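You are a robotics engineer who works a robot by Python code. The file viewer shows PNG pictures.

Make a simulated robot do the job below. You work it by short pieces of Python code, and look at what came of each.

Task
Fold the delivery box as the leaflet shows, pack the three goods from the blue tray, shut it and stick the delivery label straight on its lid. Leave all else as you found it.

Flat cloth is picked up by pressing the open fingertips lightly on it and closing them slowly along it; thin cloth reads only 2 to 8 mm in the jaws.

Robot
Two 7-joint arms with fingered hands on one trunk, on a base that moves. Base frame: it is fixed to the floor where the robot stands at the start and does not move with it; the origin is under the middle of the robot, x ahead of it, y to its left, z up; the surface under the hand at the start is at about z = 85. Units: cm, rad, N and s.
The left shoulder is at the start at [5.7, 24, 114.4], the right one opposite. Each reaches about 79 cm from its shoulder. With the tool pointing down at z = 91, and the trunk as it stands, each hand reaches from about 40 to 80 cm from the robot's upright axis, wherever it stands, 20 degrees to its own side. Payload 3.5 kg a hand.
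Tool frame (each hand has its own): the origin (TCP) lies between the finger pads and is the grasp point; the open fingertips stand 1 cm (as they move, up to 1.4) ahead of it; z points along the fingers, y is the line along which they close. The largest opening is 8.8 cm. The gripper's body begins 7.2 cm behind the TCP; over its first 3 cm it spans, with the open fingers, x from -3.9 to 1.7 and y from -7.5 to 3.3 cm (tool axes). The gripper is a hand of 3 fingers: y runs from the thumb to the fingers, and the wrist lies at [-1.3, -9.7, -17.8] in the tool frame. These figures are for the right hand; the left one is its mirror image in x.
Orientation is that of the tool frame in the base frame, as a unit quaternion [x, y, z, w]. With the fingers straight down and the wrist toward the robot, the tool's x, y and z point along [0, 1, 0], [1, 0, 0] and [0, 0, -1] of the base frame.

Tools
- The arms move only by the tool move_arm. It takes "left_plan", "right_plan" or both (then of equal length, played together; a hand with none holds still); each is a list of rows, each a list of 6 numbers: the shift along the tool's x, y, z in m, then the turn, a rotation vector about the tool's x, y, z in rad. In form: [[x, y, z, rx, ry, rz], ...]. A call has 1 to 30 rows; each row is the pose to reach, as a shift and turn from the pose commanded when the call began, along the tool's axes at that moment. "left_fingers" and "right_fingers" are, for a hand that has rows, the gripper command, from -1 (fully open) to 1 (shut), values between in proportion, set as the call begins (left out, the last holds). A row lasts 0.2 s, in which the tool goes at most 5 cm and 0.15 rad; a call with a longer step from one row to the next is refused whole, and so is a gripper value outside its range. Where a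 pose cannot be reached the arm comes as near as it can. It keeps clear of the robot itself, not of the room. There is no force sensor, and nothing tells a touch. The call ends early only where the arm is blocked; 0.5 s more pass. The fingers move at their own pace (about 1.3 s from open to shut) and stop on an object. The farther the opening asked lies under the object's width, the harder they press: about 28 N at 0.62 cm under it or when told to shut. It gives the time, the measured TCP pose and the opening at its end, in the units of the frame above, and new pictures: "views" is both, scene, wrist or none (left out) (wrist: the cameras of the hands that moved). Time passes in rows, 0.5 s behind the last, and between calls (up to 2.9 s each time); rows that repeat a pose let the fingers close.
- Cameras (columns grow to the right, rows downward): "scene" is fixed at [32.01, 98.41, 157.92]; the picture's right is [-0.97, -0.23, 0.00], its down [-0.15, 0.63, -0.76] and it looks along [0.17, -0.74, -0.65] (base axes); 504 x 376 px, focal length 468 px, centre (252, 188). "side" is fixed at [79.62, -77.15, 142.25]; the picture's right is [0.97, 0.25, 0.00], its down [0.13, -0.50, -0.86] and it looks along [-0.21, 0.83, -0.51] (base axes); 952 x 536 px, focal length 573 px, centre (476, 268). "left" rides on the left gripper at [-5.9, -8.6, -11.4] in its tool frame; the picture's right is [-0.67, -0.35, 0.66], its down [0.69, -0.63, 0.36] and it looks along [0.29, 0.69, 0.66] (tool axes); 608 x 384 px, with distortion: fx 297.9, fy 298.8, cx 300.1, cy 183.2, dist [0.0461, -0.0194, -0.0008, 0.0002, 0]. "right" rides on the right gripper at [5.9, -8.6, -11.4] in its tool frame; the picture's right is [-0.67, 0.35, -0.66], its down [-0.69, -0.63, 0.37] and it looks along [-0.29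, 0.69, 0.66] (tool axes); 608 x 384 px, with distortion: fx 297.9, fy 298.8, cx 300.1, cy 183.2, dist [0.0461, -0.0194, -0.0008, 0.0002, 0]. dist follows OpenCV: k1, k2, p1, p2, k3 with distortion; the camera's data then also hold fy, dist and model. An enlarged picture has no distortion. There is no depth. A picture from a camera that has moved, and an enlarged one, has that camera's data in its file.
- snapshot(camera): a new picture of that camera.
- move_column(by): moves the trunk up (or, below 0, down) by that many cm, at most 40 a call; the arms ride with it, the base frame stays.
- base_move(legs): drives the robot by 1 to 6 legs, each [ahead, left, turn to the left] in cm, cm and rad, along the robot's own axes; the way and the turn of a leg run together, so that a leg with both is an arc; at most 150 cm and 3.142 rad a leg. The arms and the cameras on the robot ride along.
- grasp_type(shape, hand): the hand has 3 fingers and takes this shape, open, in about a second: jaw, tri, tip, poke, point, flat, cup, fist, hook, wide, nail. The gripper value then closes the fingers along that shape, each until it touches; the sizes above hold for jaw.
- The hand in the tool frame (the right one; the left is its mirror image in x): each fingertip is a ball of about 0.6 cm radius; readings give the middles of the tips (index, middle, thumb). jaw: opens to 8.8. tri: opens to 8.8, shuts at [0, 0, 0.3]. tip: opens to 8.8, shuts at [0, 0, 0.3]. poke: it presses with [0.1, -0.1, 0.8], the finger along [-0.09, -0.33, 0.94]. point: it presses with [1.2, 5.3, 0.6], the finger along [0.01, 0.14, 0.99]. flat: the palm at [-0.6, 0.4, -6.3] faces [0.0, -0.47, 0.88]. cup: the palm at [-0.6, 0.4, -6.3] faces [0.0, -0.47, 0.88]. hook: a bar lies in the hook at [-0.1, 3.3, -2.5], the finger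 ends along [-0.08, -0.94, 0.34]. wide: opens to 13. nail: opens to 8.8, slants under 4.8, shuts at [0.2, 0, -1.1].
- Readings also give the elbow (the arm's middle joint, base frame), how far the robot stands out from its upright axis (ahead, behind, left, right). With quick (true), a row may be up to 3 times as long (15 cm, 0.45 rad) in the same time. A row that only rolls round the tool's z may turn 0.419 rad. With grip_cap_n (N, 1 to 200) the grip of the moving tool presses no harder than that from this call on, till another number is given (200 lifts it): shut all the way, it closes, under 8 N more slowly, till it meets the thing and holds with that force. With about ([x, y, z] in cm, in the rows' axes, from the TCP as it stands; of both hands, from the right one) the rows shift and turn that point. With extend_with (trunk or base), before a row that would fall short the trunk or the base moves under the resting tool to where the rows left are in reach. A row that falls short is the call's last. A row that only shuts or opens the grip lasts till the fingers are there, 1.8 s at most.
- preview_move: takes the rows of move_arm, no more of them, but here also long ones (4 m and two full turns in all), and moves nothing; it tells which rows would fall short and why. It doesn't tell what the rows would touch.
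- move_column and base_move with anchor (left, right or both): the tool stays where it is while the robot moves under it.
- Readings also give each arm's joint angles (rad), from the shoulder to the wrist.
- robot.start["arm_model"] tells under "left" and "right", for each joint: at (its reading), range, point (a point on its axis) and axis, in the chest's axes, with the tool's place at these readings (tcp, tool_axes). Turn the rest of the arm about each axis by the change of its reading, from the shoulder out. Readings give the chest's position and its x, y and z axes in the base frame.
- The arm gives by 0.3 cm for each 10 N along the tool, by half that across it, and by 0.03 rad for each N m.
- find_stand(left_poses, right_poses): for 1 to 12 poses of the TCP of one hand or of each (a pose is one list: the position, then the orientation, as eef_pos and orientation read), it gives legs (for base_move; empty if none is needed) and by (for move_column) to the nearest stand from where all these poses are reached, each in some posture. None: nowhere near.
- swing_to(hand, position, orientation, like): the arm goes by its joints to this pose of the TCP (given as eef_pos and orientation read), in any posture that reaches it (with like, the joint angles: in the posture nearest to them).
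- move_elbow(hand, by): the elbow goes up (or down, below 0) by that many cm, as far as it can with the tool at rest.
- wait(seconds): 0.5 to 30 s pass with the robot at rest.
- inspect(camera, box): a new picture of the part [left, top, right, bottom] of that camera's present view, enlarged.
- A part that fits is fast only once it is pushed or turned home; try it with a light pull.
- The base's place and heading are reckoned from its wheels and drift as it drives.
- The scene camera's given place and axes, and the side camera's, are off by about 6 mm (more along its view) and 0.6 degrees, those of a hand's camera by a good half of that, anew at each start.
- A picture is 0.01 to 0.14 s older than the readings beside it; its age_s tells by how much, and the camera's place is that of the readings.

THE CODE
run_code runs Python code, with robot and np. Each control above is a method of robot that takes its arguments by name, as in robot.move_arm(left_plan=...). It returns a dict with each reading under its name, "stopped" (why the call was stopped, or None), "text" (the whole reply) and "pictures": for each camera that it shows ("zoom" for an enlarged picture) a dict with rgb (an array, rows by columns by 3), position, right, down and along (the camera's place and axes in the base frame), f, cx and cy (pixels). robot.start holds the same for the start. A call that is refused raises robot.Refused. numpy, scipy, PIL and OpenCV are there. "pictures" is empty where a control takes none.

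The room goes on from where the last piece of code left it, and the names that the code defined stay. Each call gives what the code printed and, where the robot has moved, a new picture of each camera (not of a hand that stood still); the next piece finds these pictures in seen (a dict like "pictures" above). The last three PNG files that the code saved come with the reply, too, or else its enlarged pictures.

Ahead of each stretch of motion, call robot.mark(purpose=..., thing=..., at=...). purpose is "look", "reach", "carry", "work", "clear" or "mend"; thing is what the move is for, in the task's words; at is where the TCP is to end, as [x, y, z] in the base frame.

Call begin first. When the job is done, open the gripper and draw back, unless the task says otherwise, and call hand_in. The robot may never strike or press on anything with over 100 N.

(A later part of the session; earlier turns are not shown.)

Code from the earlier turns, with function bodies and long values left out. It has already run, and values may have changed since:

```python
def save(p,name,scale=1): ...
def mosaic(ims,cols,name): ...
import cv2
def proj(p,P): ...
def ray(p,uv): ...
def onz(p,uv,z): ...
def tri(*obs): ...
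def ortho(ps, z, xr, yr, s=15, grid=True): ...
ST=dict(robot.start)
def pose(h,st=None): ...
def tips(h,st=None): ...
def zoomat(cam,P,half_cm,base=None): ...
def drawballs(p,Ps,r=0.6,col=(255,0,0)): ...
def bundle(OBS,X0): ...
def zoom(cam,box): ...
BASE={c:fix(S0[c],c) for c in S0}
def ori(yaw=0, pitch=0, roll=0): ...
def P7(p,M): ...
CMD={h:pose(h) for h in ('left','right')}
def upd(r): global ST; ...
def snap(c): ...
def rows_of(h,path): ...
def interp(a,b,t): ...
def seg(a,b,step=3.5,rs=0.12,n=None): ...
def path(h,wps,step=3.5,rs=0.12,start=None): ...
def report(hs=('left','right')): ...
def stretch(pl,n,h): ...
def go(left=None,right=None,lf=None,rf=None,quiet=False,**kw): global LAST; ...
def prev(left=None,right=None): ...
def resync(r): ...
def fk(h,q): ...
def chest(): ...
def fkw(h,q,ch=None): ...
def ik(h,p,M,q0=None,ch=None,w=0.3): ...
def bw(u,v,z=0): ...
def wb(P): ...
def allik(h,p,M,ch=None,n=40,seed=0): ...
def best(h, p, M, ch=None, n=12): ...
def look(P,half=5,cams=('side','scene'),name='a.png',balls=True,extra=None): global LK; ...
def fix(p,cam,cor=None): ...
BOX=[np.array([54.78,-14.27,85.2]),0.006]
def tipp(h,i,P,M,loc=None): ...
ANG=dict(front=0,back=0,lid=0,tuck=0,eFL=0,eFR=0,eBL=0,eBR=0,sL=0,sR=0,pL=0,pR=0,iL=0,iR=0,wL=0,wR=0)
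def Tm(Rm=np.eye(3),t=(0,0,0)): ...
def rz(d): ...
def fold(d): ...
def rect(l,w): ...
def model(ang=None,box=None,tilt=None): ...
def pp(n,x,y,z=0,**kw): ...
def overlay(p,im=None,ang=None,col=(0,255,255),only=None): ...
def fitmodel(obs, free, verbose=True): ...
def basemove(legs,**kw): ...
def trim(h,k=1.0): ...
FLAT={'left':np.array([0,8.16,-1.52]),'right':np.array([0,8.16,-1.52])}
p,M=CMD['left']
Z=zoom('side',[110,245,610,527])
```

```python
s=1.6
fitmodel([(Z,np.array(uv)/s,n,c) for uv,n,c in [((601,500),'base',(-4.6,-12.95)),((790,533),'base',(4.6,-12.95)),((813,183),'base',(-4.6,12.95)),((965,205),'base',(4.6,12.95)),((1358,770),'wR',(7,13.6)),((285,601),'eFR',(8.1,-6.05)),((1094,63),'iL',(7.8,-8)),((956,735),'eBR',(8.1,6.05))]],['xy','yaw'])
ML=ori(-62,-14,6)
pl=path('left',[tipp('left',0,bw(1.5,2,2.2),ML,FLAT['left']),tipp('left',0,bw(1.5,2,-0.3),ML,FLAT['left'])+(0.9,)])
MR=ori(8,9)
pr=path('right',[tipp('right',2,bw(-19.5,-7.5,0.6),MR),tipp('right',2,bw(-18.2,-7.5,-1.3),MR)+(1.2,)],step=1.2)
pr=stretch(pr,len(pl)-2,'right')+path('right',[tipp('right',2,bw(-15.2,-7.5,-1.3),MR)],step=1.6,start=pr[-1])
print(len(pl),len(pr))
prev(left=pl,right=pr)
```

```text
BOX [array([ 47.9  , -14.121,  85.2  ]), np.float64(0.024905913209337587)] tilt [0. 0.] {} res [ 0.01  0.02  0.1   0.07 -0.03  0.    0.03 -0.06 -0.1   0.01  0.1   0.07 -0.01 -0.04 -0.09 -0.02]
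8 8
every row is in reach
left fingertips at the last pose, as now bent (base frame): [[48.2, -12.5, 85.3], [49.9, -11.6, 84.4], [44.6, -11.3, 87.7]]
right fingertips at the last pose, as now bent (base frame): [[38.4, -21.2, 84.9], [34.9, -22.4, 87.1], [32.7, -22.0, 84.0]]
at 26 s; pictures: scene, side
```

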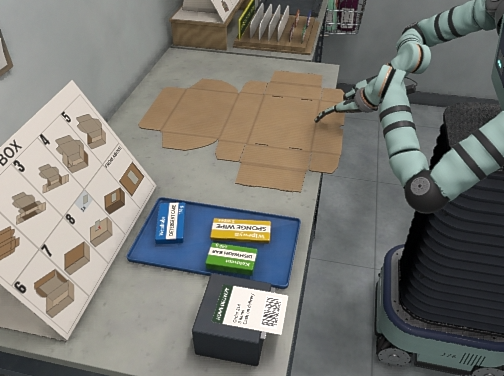

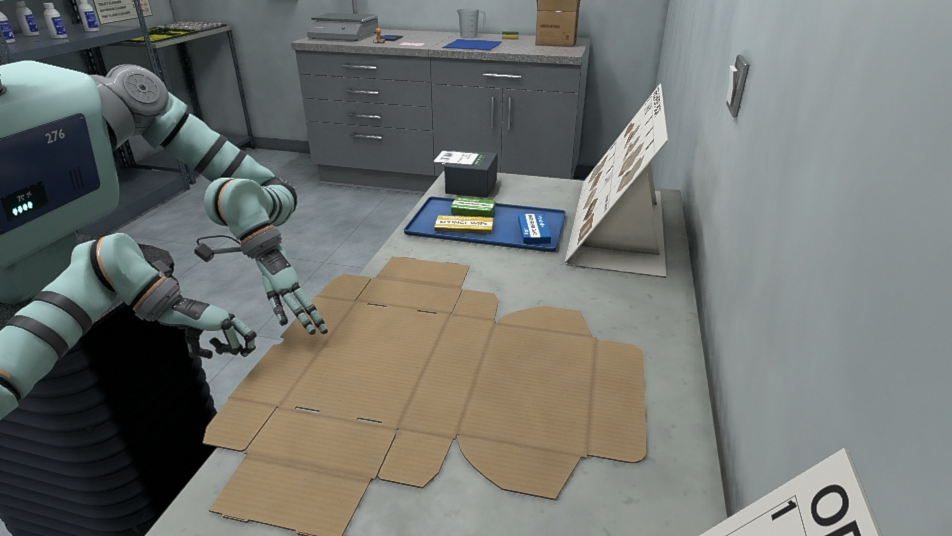

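```python
ML=ori(-62,-14,13)
pl=path('left',[tipp('left',0,bw(1.5,2,2.2),ML,FLAT['left']),tipp('left',0,bw(1.5,2,-0.3),ML,FLAT['left'])+(0.9,)])
MR=ori(8,30)
pr=path('right',[tipp('right',2,bw(-20,-7.5,0.0),MR),tipp('right',2,bw(-18.2,-7.5,-1.15),MR)+(1.2,)],step=1.2)
pr=stretch(pr,len(pl)-2,'right')+path('right',[tipp('right',2,bw(-15.4,-7.5,-1.15),MR)],step=1.6,start=pr[-1])
def arc_front(th,r=6.7,off=0.85):
    t=np.radians(th); return bw(-8.65-r*np.cos(t)-off*np.sin(t),-7.5,r*np.sin(t)-off*np.cos(t))
arc=[tipp('right',2,arc_front(t),ori(8,30-t*0.15)) for t in range(0,61,10)]
prev(left=pl,right=pr+arc)
robot.mark(purpose="reach",thing="floor and front wall of the delivery box",at=list(map(float,pr[-1][0])))
if go(left=pl,right=pr):
    robot.mark(purpose="work",thing="front wall of the delivery box",at=list(map(float,arc[-1][0])))
    go(right=arc)
ANG['front']=60
look(bw(-10,-3,4),14,extra=overlay)
look(tips('right')[2],4,cams=('side','right'),name='b.png')
```

```text
every row is in reach
left fingertips at the last pose, as now bent (base frame): [[48.2, -12.5, 85.1], [49.9, -11.6, 84.5], [44.3, -11.5, 87.3]]
right fingertips at the last pose, as now bent (base frame): [[40.5, -21.1, 92.7], [36.7, -22.4, 94.2], [35.2, -21.9, 90.6]]
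left at [45.2  -4.74 85.67] err [-0.16  0.08  0.28] rot [-0.021 -0.006 -0.001] w 0.0 q [1.052, 0.501, -0.688, 1.381, 1.328, -1.58, 0.141] elb [18.76, 17.25, 100.66]
   tips [[48.38, -12.67, 85.85], [50.59, -12.35, 85.63], [44.3, -11.47, 87.67]]
right at [ 35.55 -21.54  84.52] err [-0.17  0.05 -0.07] rot [-0.004  0.006  0.   ] w 4.58 q [0.871, 0.737, -1.236, 2.077, 0.211, -1.583, 1.965] elb [12.94, -53.05, 98.34]
   tips [[37.5, -21.24, 86.87], [33.51, -22.47, 87.77], [32.52, -21.96, 84.0]]
right at [ 38.14 -21.51  90.54] err [-0.29  0.   -0.09] rot [ 0.003 -0.002  0.006] w 4.66 q [1.021, 0.764, -1.077, 2.089, 0.648, -1.646, 1.824] elb [15.83, -52.96, 102.22]
   tips [[40.41, -21.16, 92.58], [36.61, -22.4, 94.07], [34.97, -22.02, 90.44]]
at 30 s; pictures: scene, right, left, side, a.png, b.png
```

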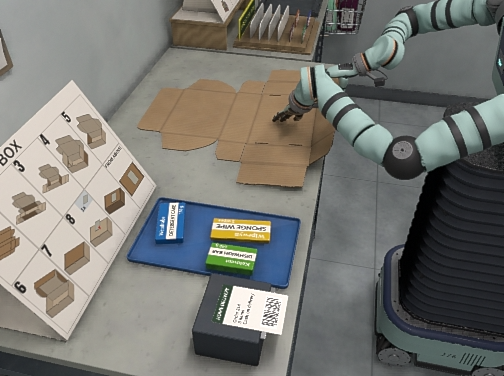

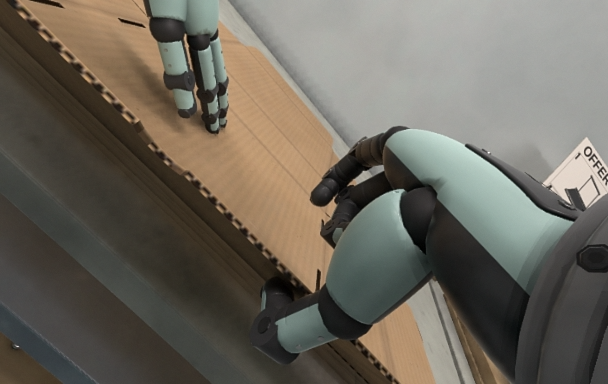

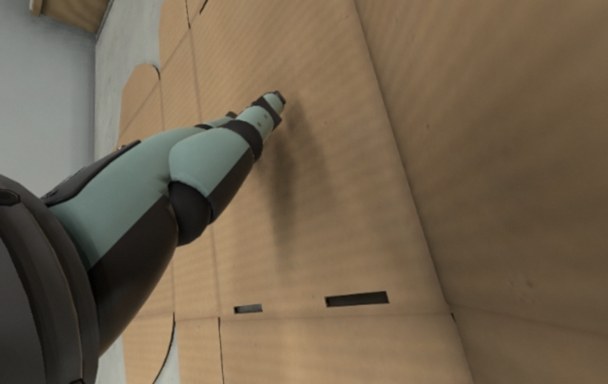

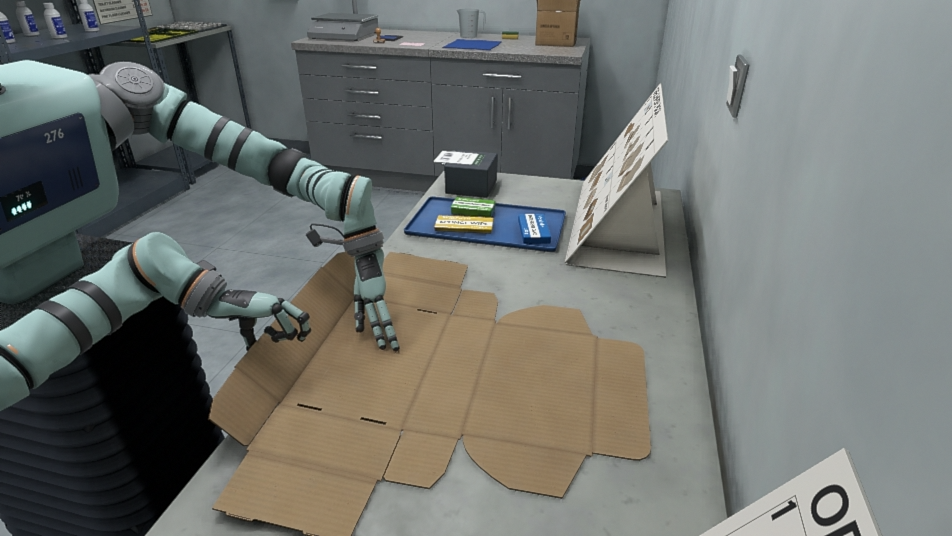

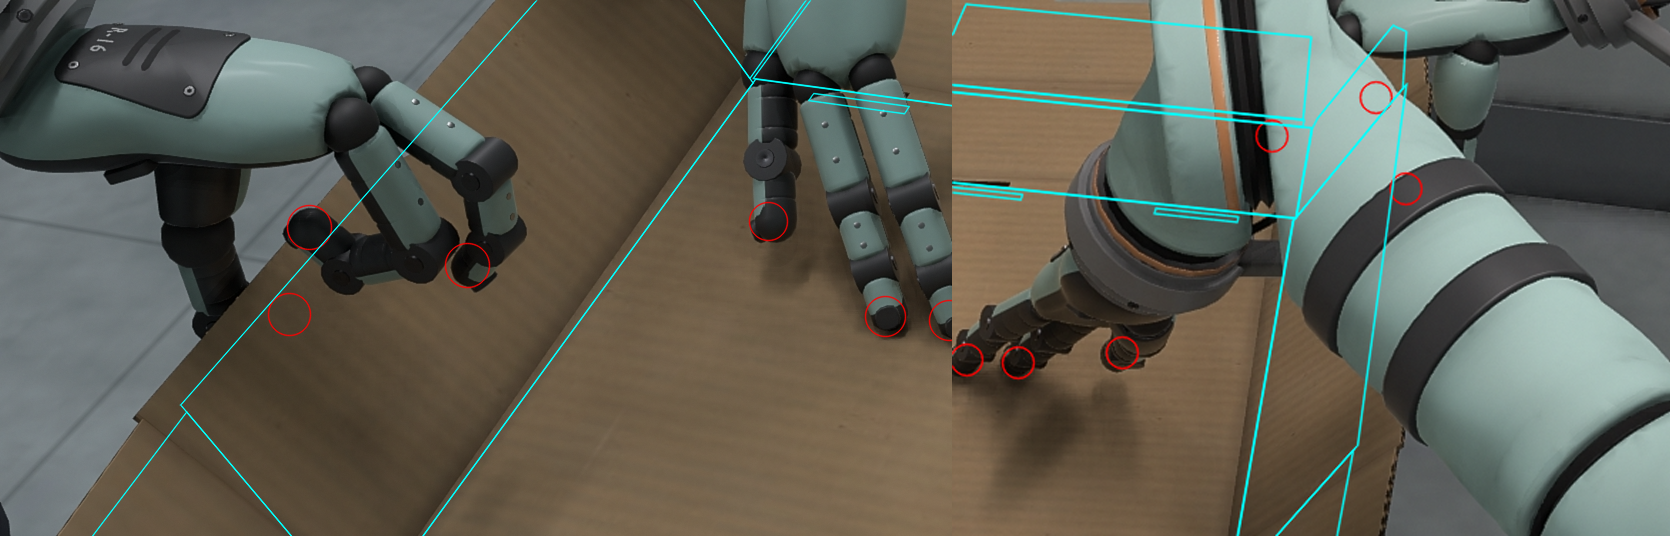

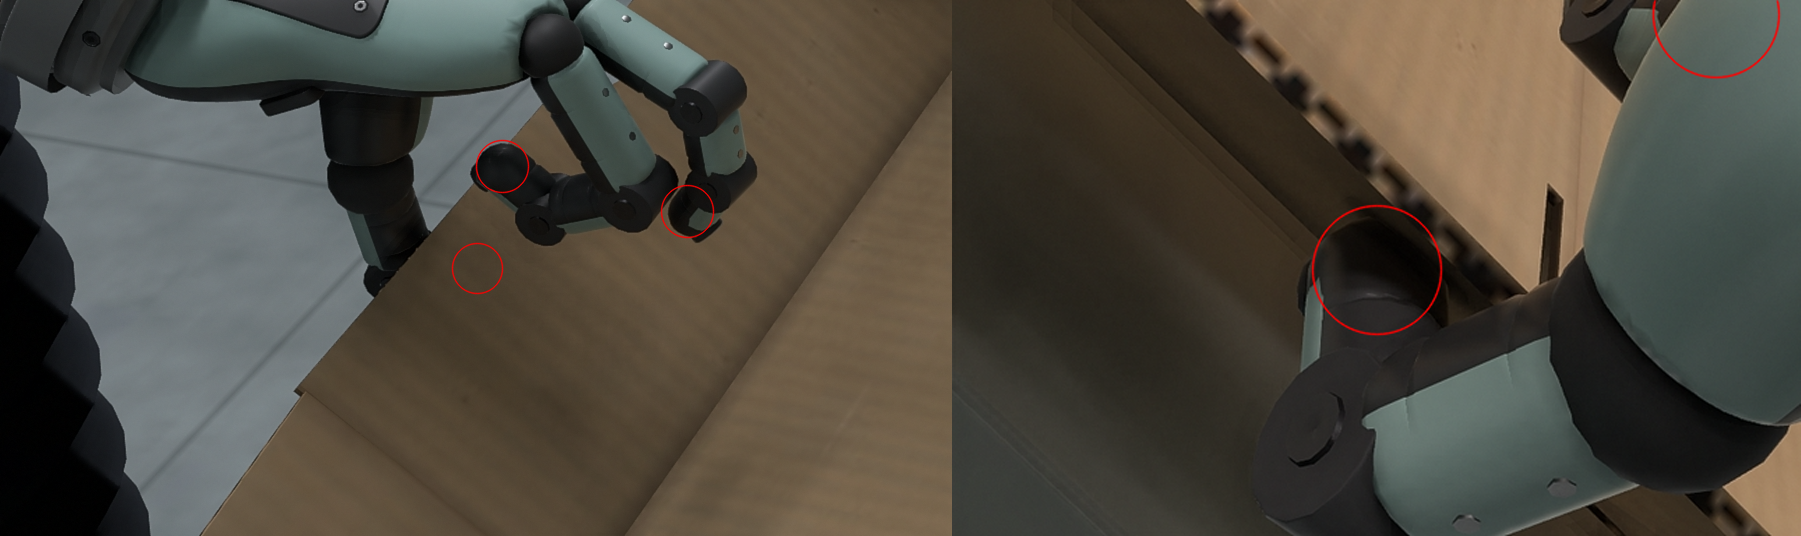

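```python
print(ST['left_fingertips']); report(['left'])
def big(cam,box,name,s=1.6,ov=True):
    snap(cam); Z=zoom(cam,box); im=cv2.resize(Z['rgb'],None,fx=s,fy=s,interpolation=cv2.INTER_CUBIC)
    q=dict(Z); q['rgb']=im; q['f']=Z['f']*s; q['cx']=Z['cx']*s; q['cy']=Z['cy']*s
    if 'fy' in Z: q['fy']=Z['fy']*s
    im=drawballs(q,np.vstack([tips('left'),tips('right')]))
    if ov: im=overlay(q,im)
    save(im,name); return q
Z=big('side',[170,240,690,533],'a.png')
Zc=big('scene',[180,50,380,200],'b.png',2.2)
```

```text
[[-0.87, 8.35, -2.17], [0.95, 9.08, -1.89], [-3.44, 4.74, -3.97]]
left at [45.44 -4.91 85.83] err [ 0.08 -0.09  0.44] rot [-0.038 -0.016  0.009] w 0.0 q [1.047, 0.504, -0.679, 1.388, 1.321, -1.564, 0.143] elb [18.0, 17.35, 100.37]
   tips [[48.8, -12.9, 86.07], [50.75, -12.57, 86.07], [44.58, -11.61, 87.93]]
at 30 s; pictures: a.png, b.png
```

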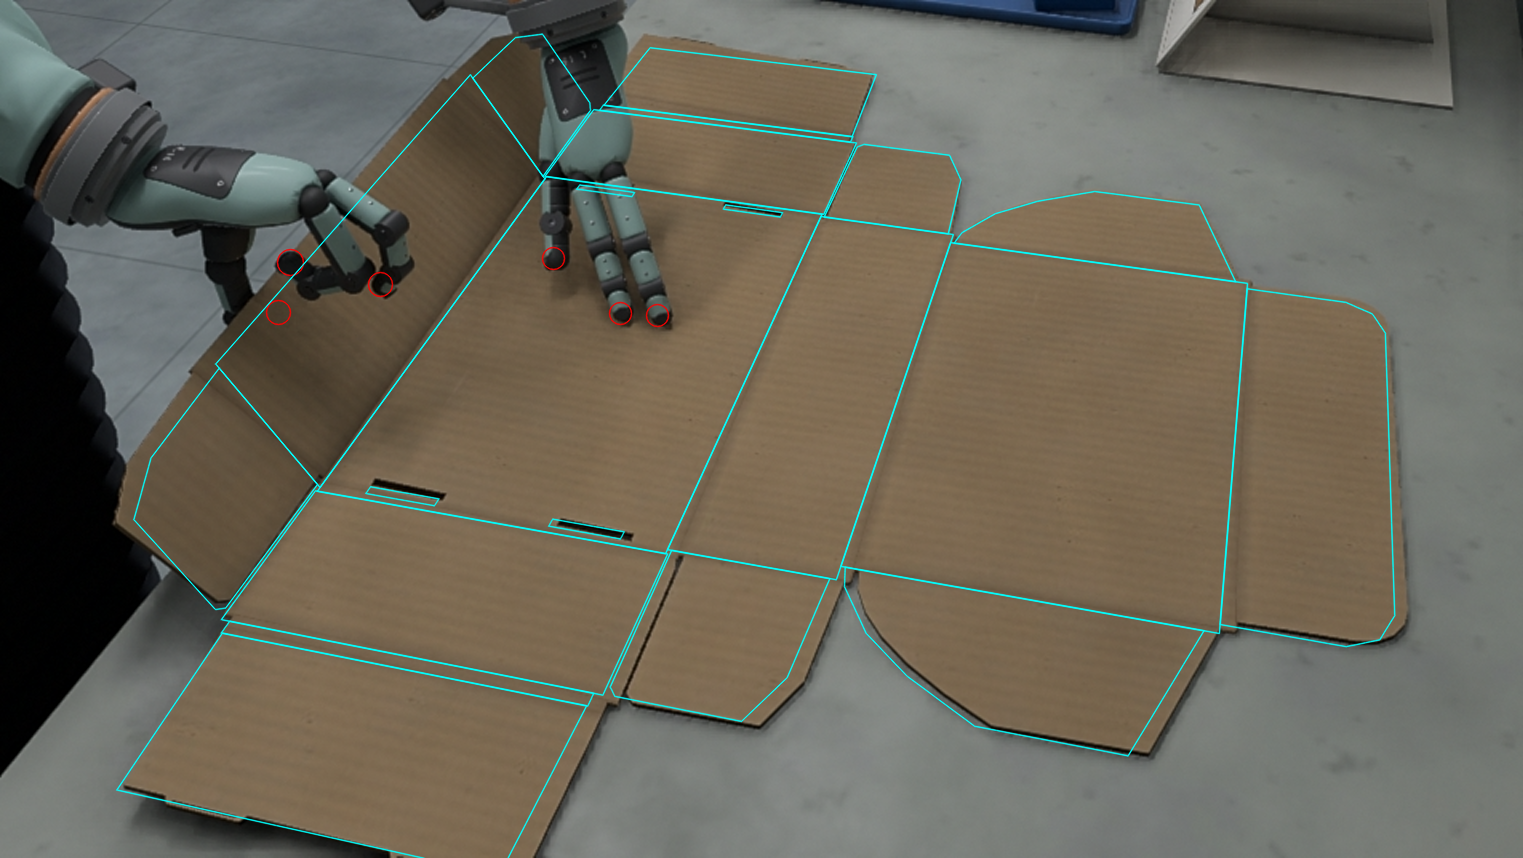

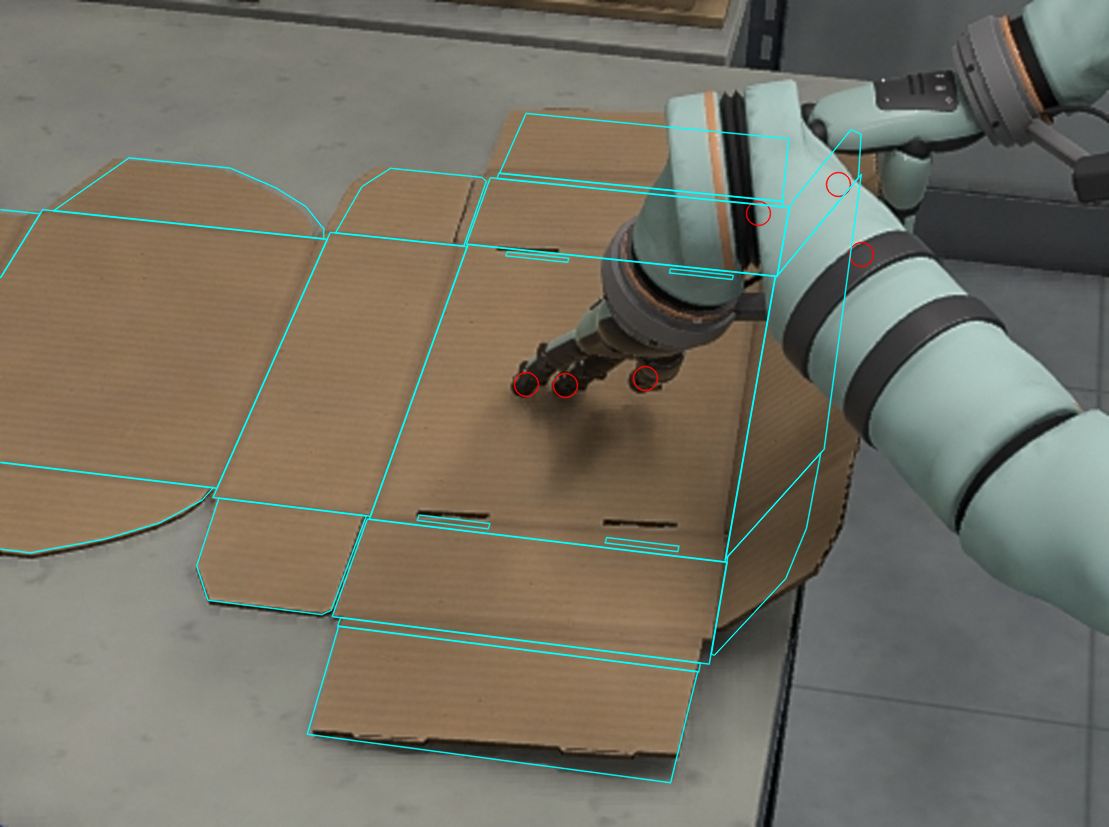

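```python
BOX[0]=np.array([48.25,-14.1,85.2]); BOX[1]=0.04
arc=[tipp('right',2,arc_front(t,r=6.9+max(0,100-t)*0.012),ori(8,21-(t-60)*0.3)) for t in (70,80,90,100,108,116)]
prev(right=arc)
robot.mark(purpose="work",thing="front wall of the delivery box",at=list(map(float,arc[-1][0])))
go(right=arc); ANG['front']=116; report(['left'])
Z=big('side',[170,240,690,533],'a.png')
```

```text
every row is in reach
right fingertips at the last pose, as now bent (base frame): [[47.8, -20.9, 92.2], [44.5, -22.1, 94.8], [42.0, -21.7, 91.8]]
right at [ 44.83 -21.31  91.18] err [-0.4   0.07  0.25] rot [ 0.003 -0.    -0.002] w 4.67 q [1.234, 0.684, -1.025, 1.67, 1.098, -1.534, 1.525] elb [19.93, -48.93, 106.54]
   tips [[47.59, -20.91, 92.46], [44.38, -22.04, 95.04], [41.76, -21.78, 92.02]]
left at [45.38 -4.93 85.75] err [ 0.02 -0.11  0.36] rot [-0.027 -0.009  0.007] w 8.06 q [1.052, 0.501, -0.684, 1.381, 1.325, -1.574, 0.147] elb [18.57, 17.13, 100.3]
   tips [[48.31, -12.58, 85.68], [50.5, -12.46, 85.65], [44.58, -11.72, 87.79]]
at 32 s; pictures: scene, right, left, side, a.png
```

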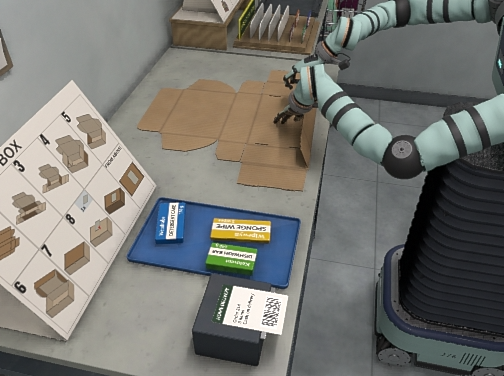

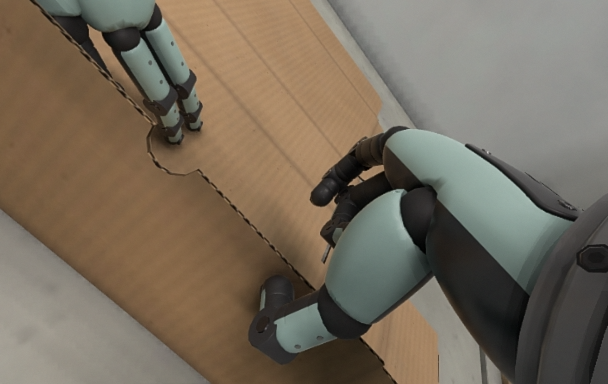

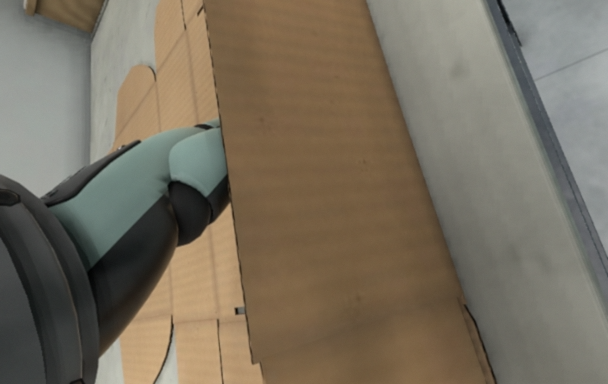

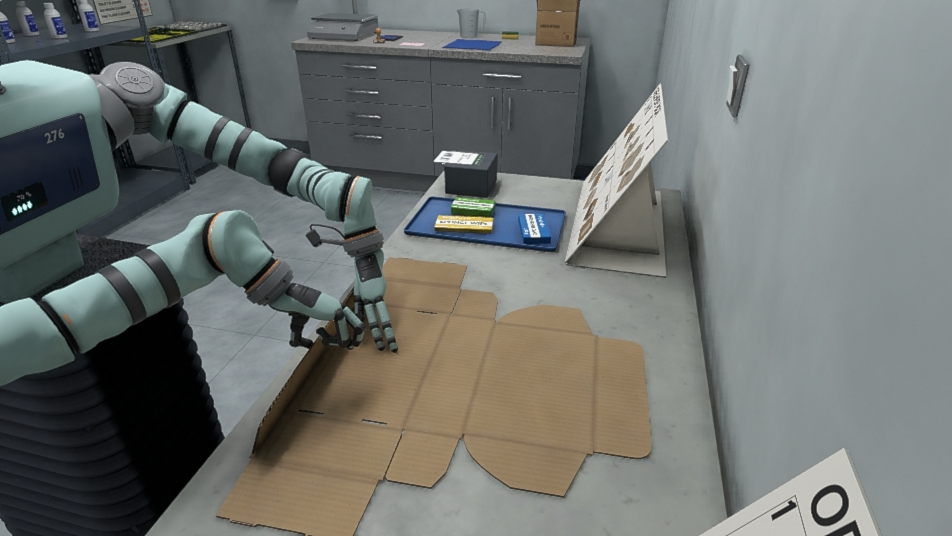

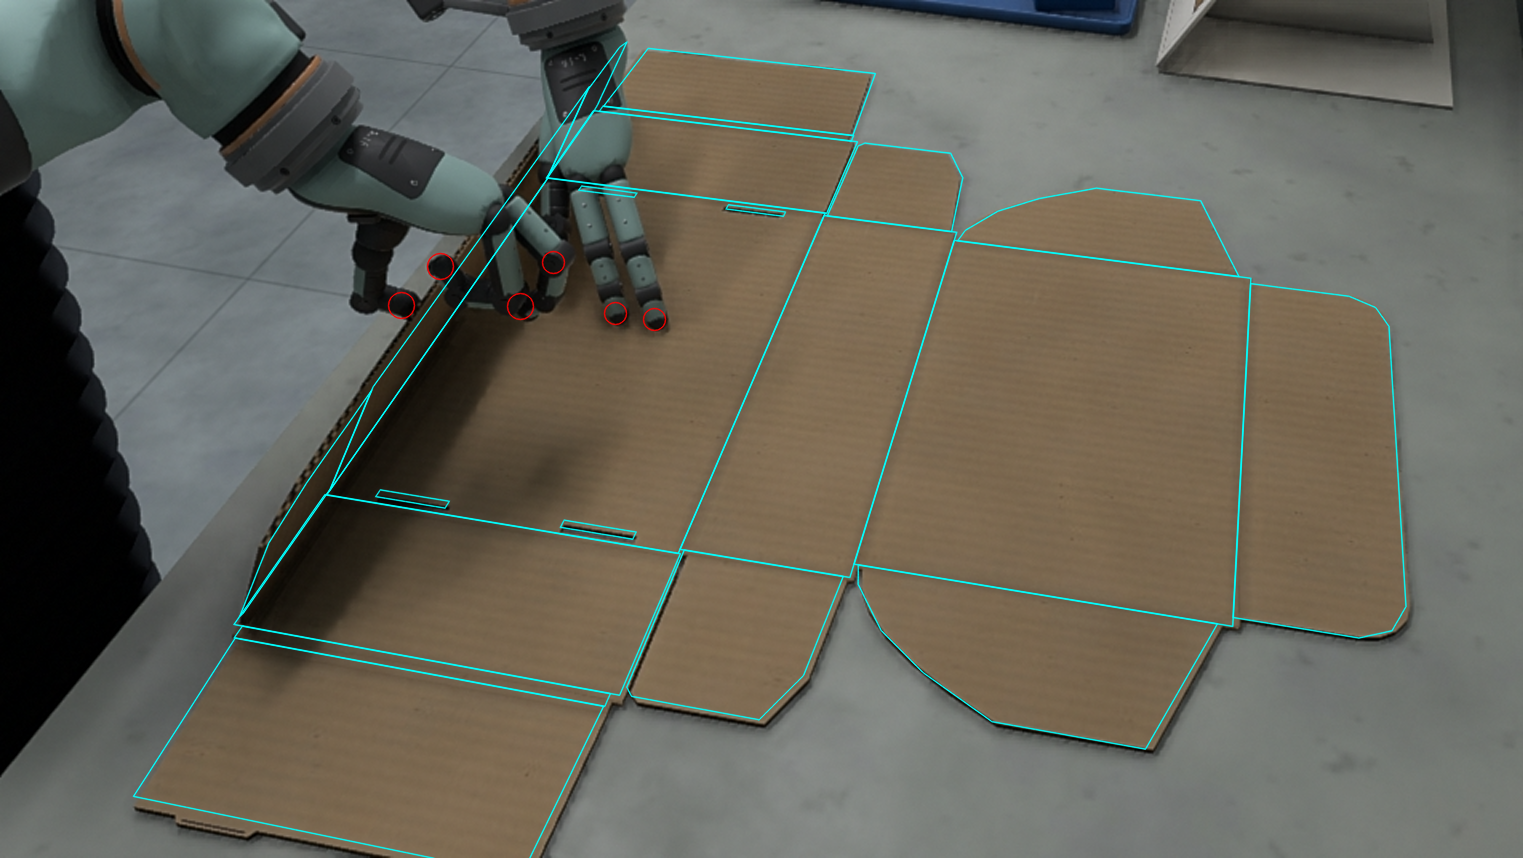

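```python
arc=[tipp('right',2,arc_front(t,r=6.9),ori(8,5)) for t in (105,92,80)]
go(right=arc); ANG['front']=90; report(['left'])
Z=big('side',[170,240,690,533],'a.png')
look(tips('right')[2],6,cams=('side','right'),name='b.png',extra=overlay)
```

```text
right at [ 40.7  -21.53  91.13] err [-0.25  0.02  0.08] rot [-0.005  0.003 -0.002] w 4.63 q [1.187, 0.735, -1.031, 1.864, 1.096, -1.653, 1.669] elb [18.77, -50.4, 105.82]
   tips [[43.45, -21.12, 92.44], [40.21, -22.24, 94.99], [37.63, -21.99, 91.94]]
left at [45.31 -4.91 85.69] err [-0.05 -0.09  0.3 ] rot [-0.03  -0.013  0.002] w 0.01 q [1.049, 0.503, -0.684, 1.388, 1.325, -1.571, 0.14] elb [18.52, 17.36, 100.43]
   tips [[48.39, -12.59, 85.7], [50.49, -12.41, 85.62], [44.47, -11.69, 87.75]]
at 34 s; pictures: scene, right, left, side, a.png, b.png
```

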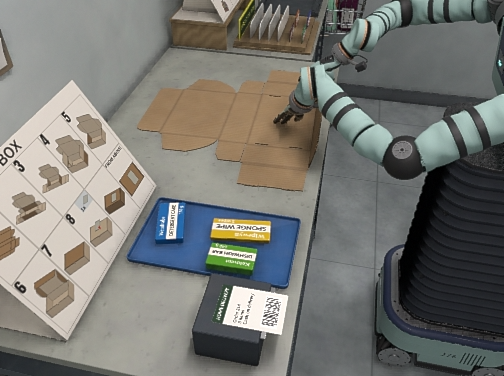

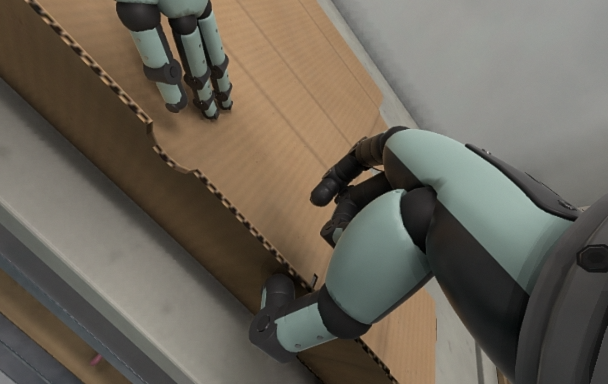

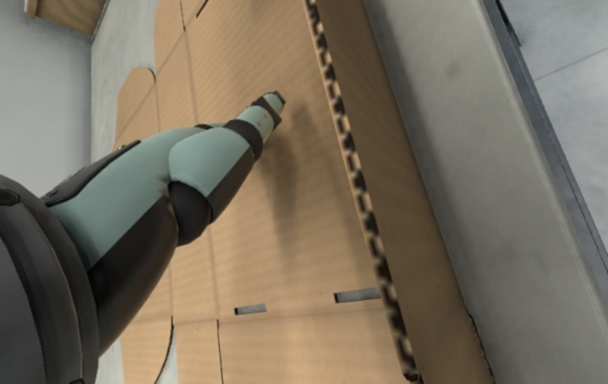

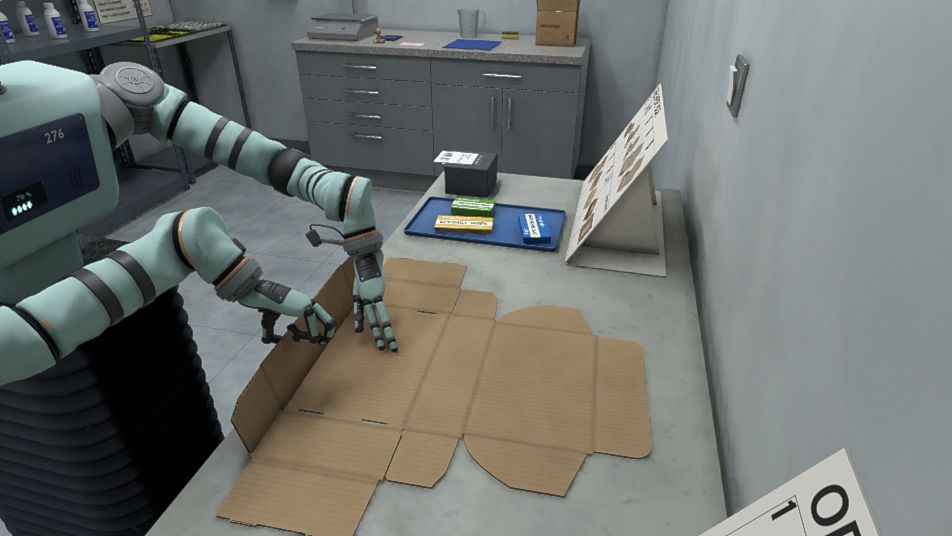

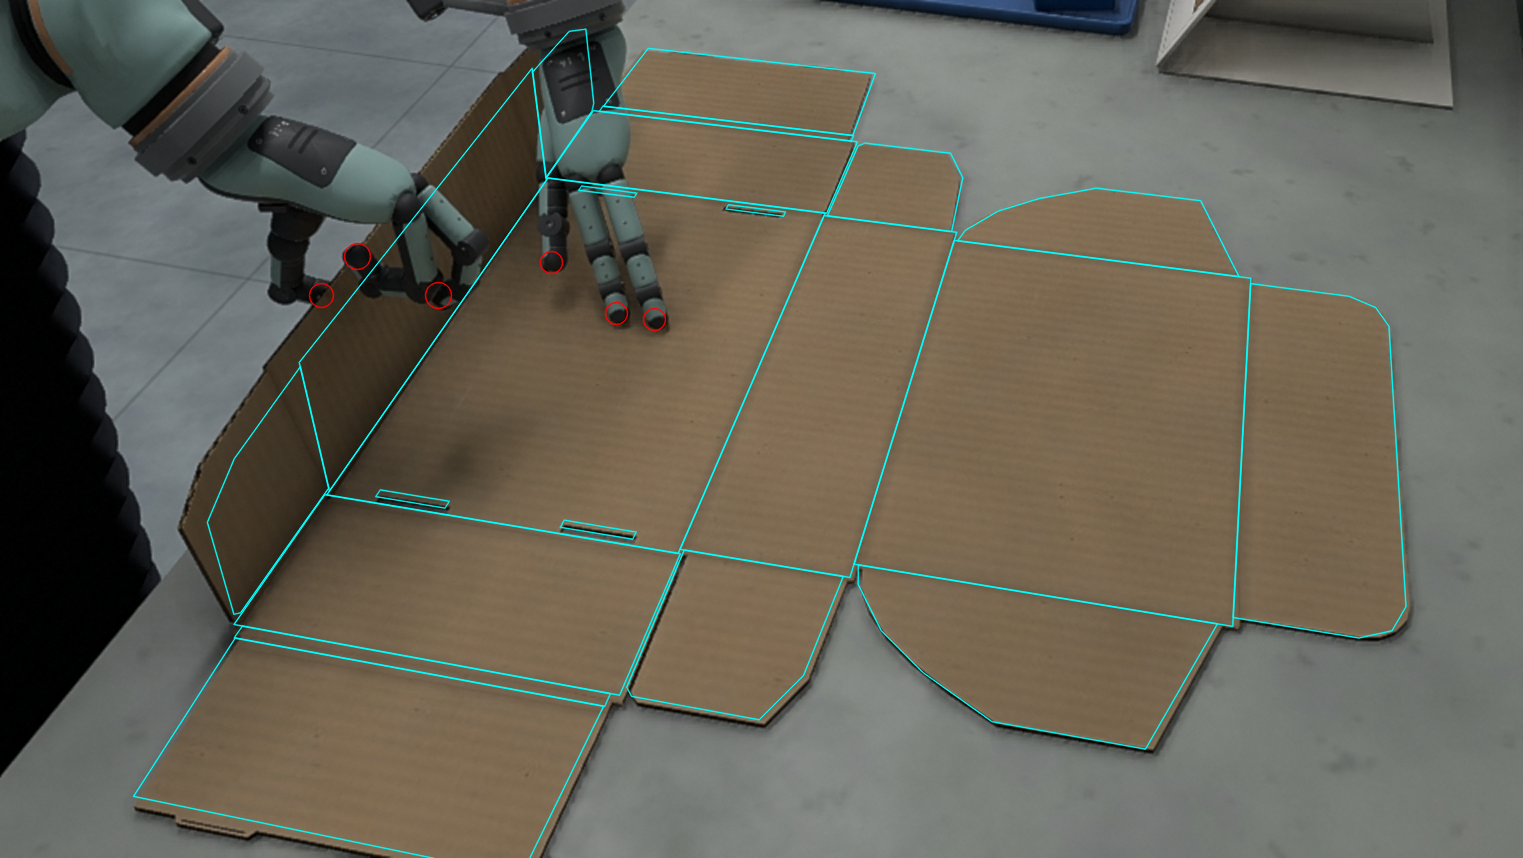

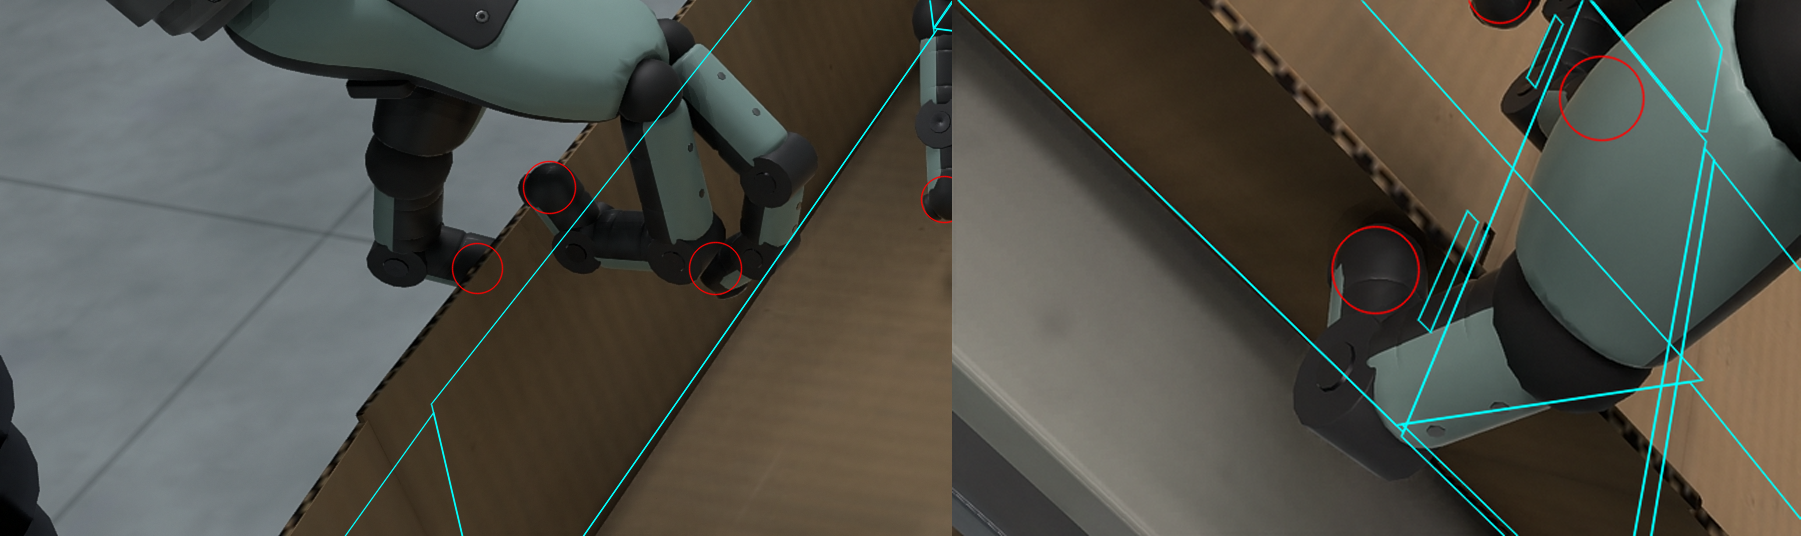

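```python
arc=[tipp('right',2,arc_front(t,r=6.7),ori(8,p)) for t,p in ((68,9),(56,13))]
go(right=arc); ANG['front']=68
Z=big('side',[170,240,690,533],'a.png')
look(tips('right')[2],6,cams=('side','right'),name='b.png',extra=overlay)
```

```text
right at [ 38.3  -21.52  89.79] err [-0.32  0.11 -0.13] rot [-0.     0.004 -0.003] w 4.61 q [1.091, 0.763, -1.073, 2.019, 0.86, -1.656, 1.791] elb [17.3, -52.37, 103.57]
   tips [[40.85, -21.15, 91.47], [37.29, -22.32, 93.53], [35.14, -21.99, 90.16]]
at 35 s; pictures: scene, right, left, side, a.png, b.png
```

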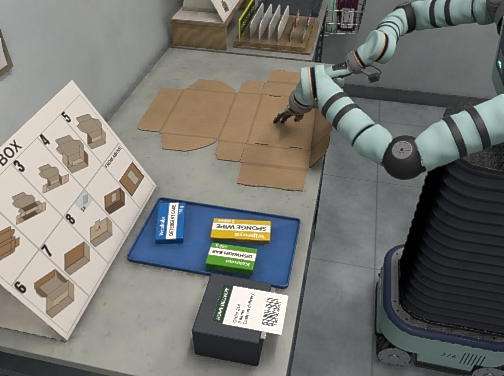

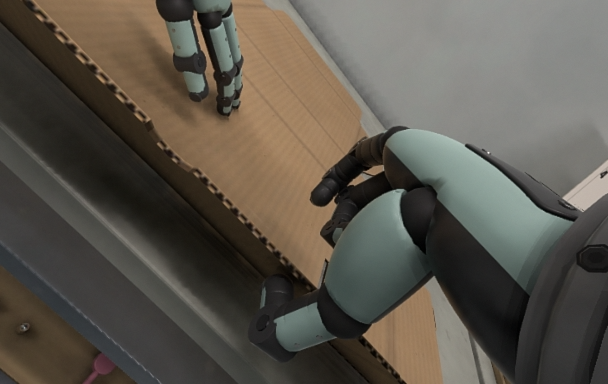

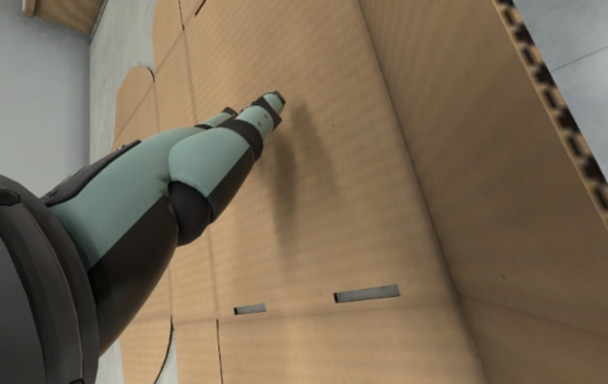

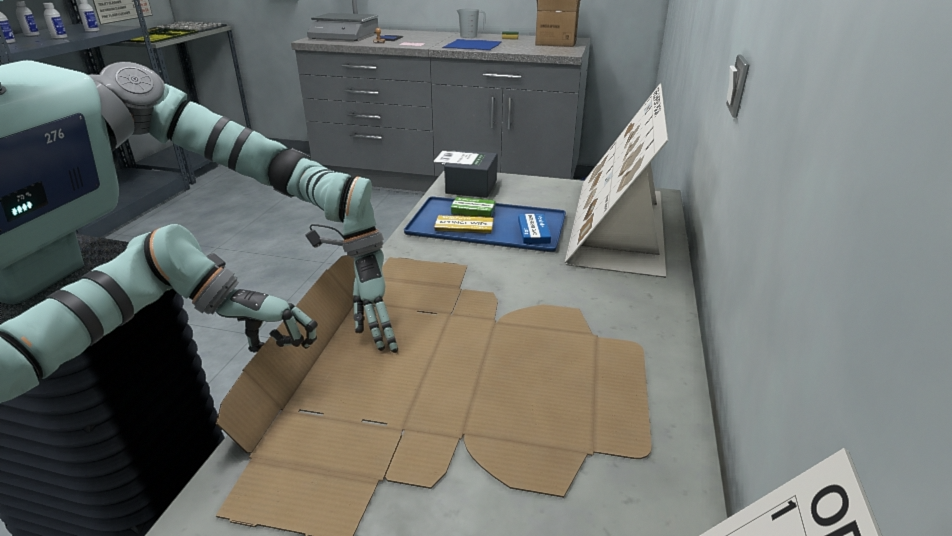

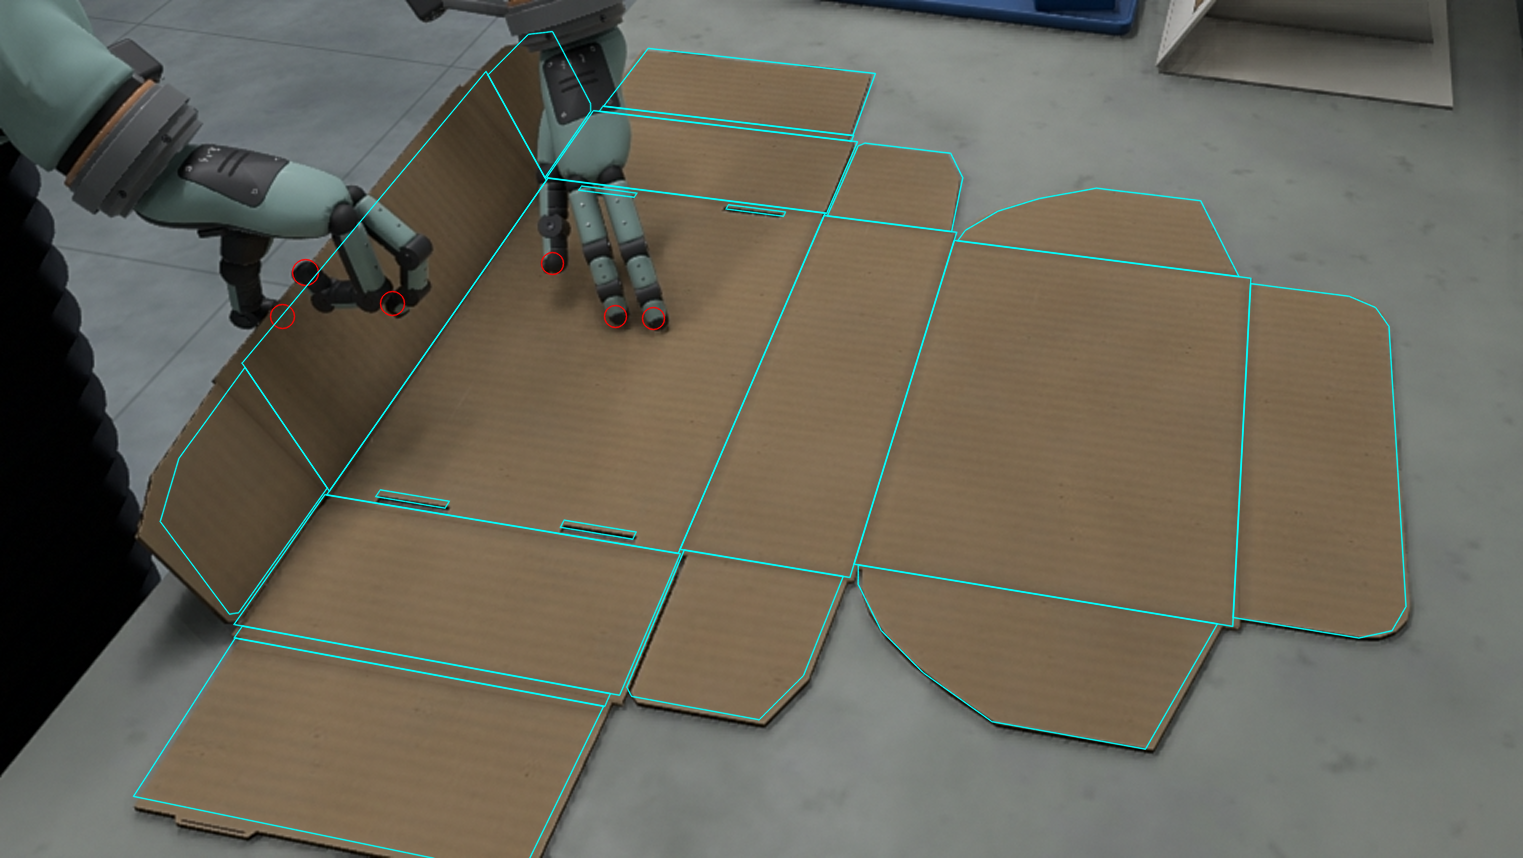

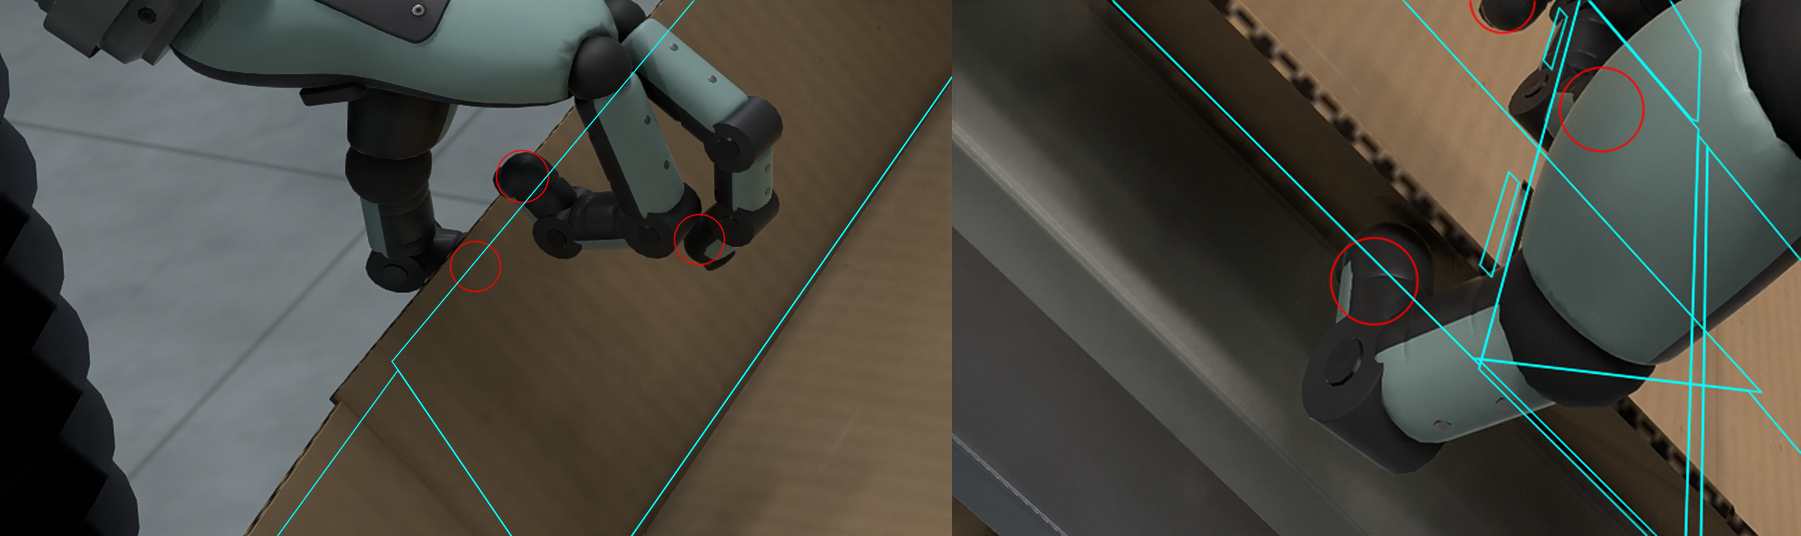

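```python
s=1
fitmodel([(Z,np.array(uv)/s,n,c) for uv,n,c in [((413,503),'base',(-4.6,-12.95)),((600,532),'base',(4.6,-12.95)),((754,211),'base',(4.6,12.95)),((1153,749),'wR',(7,13.6)),((765,722),'eBR',(8.1,6.05)),((134,807),'iR',(7.8,-8)),((213,382),'front',(7.85,13.3)),((139,533),'eFR',(8.1,-6.05))]],['xy','yaw','front'])
arc=[tipp('right',2,arc_front(t,r=6.7),ori(8,p)) for t,p in ((45,18),(34,22))]
go(right=arc)
Z=big('side',[170,240,690,533],'a.png')
look(tips('right')[2],6,cams=('side','right'),name='b.png',extra=overlay)
```

```text
BOX [array([ 48.3  , -14.326,  85.2  ]), np.float64(0.05006513434419248)] tilt [0. 0.] {'front': 54.6} res [ 0.01  0.04  0.02  0.06 -0.03  0.06 -0.05 -0.02 -0.01  0.02  0.11 -0.08  0.   -0.14 -0.05  0.11]
right at [ 36.98 -22.2   88.31] err [-0.21 -0.13 -0.07] rot [-0.003  0.003 -0.002] w 4.6 q [0.979, 0.771, -1.127, 2.103, 0.559, -1.634, 1.866] elb [14.95, -53.11, 101.41]
   tips [[39.23, -21.86, 90.37], [35.4, -23.07, 91.83], [33.81, -22.68, 88.18]]
at 36 s; pictures: scene, right, side, a.png, b.png
```

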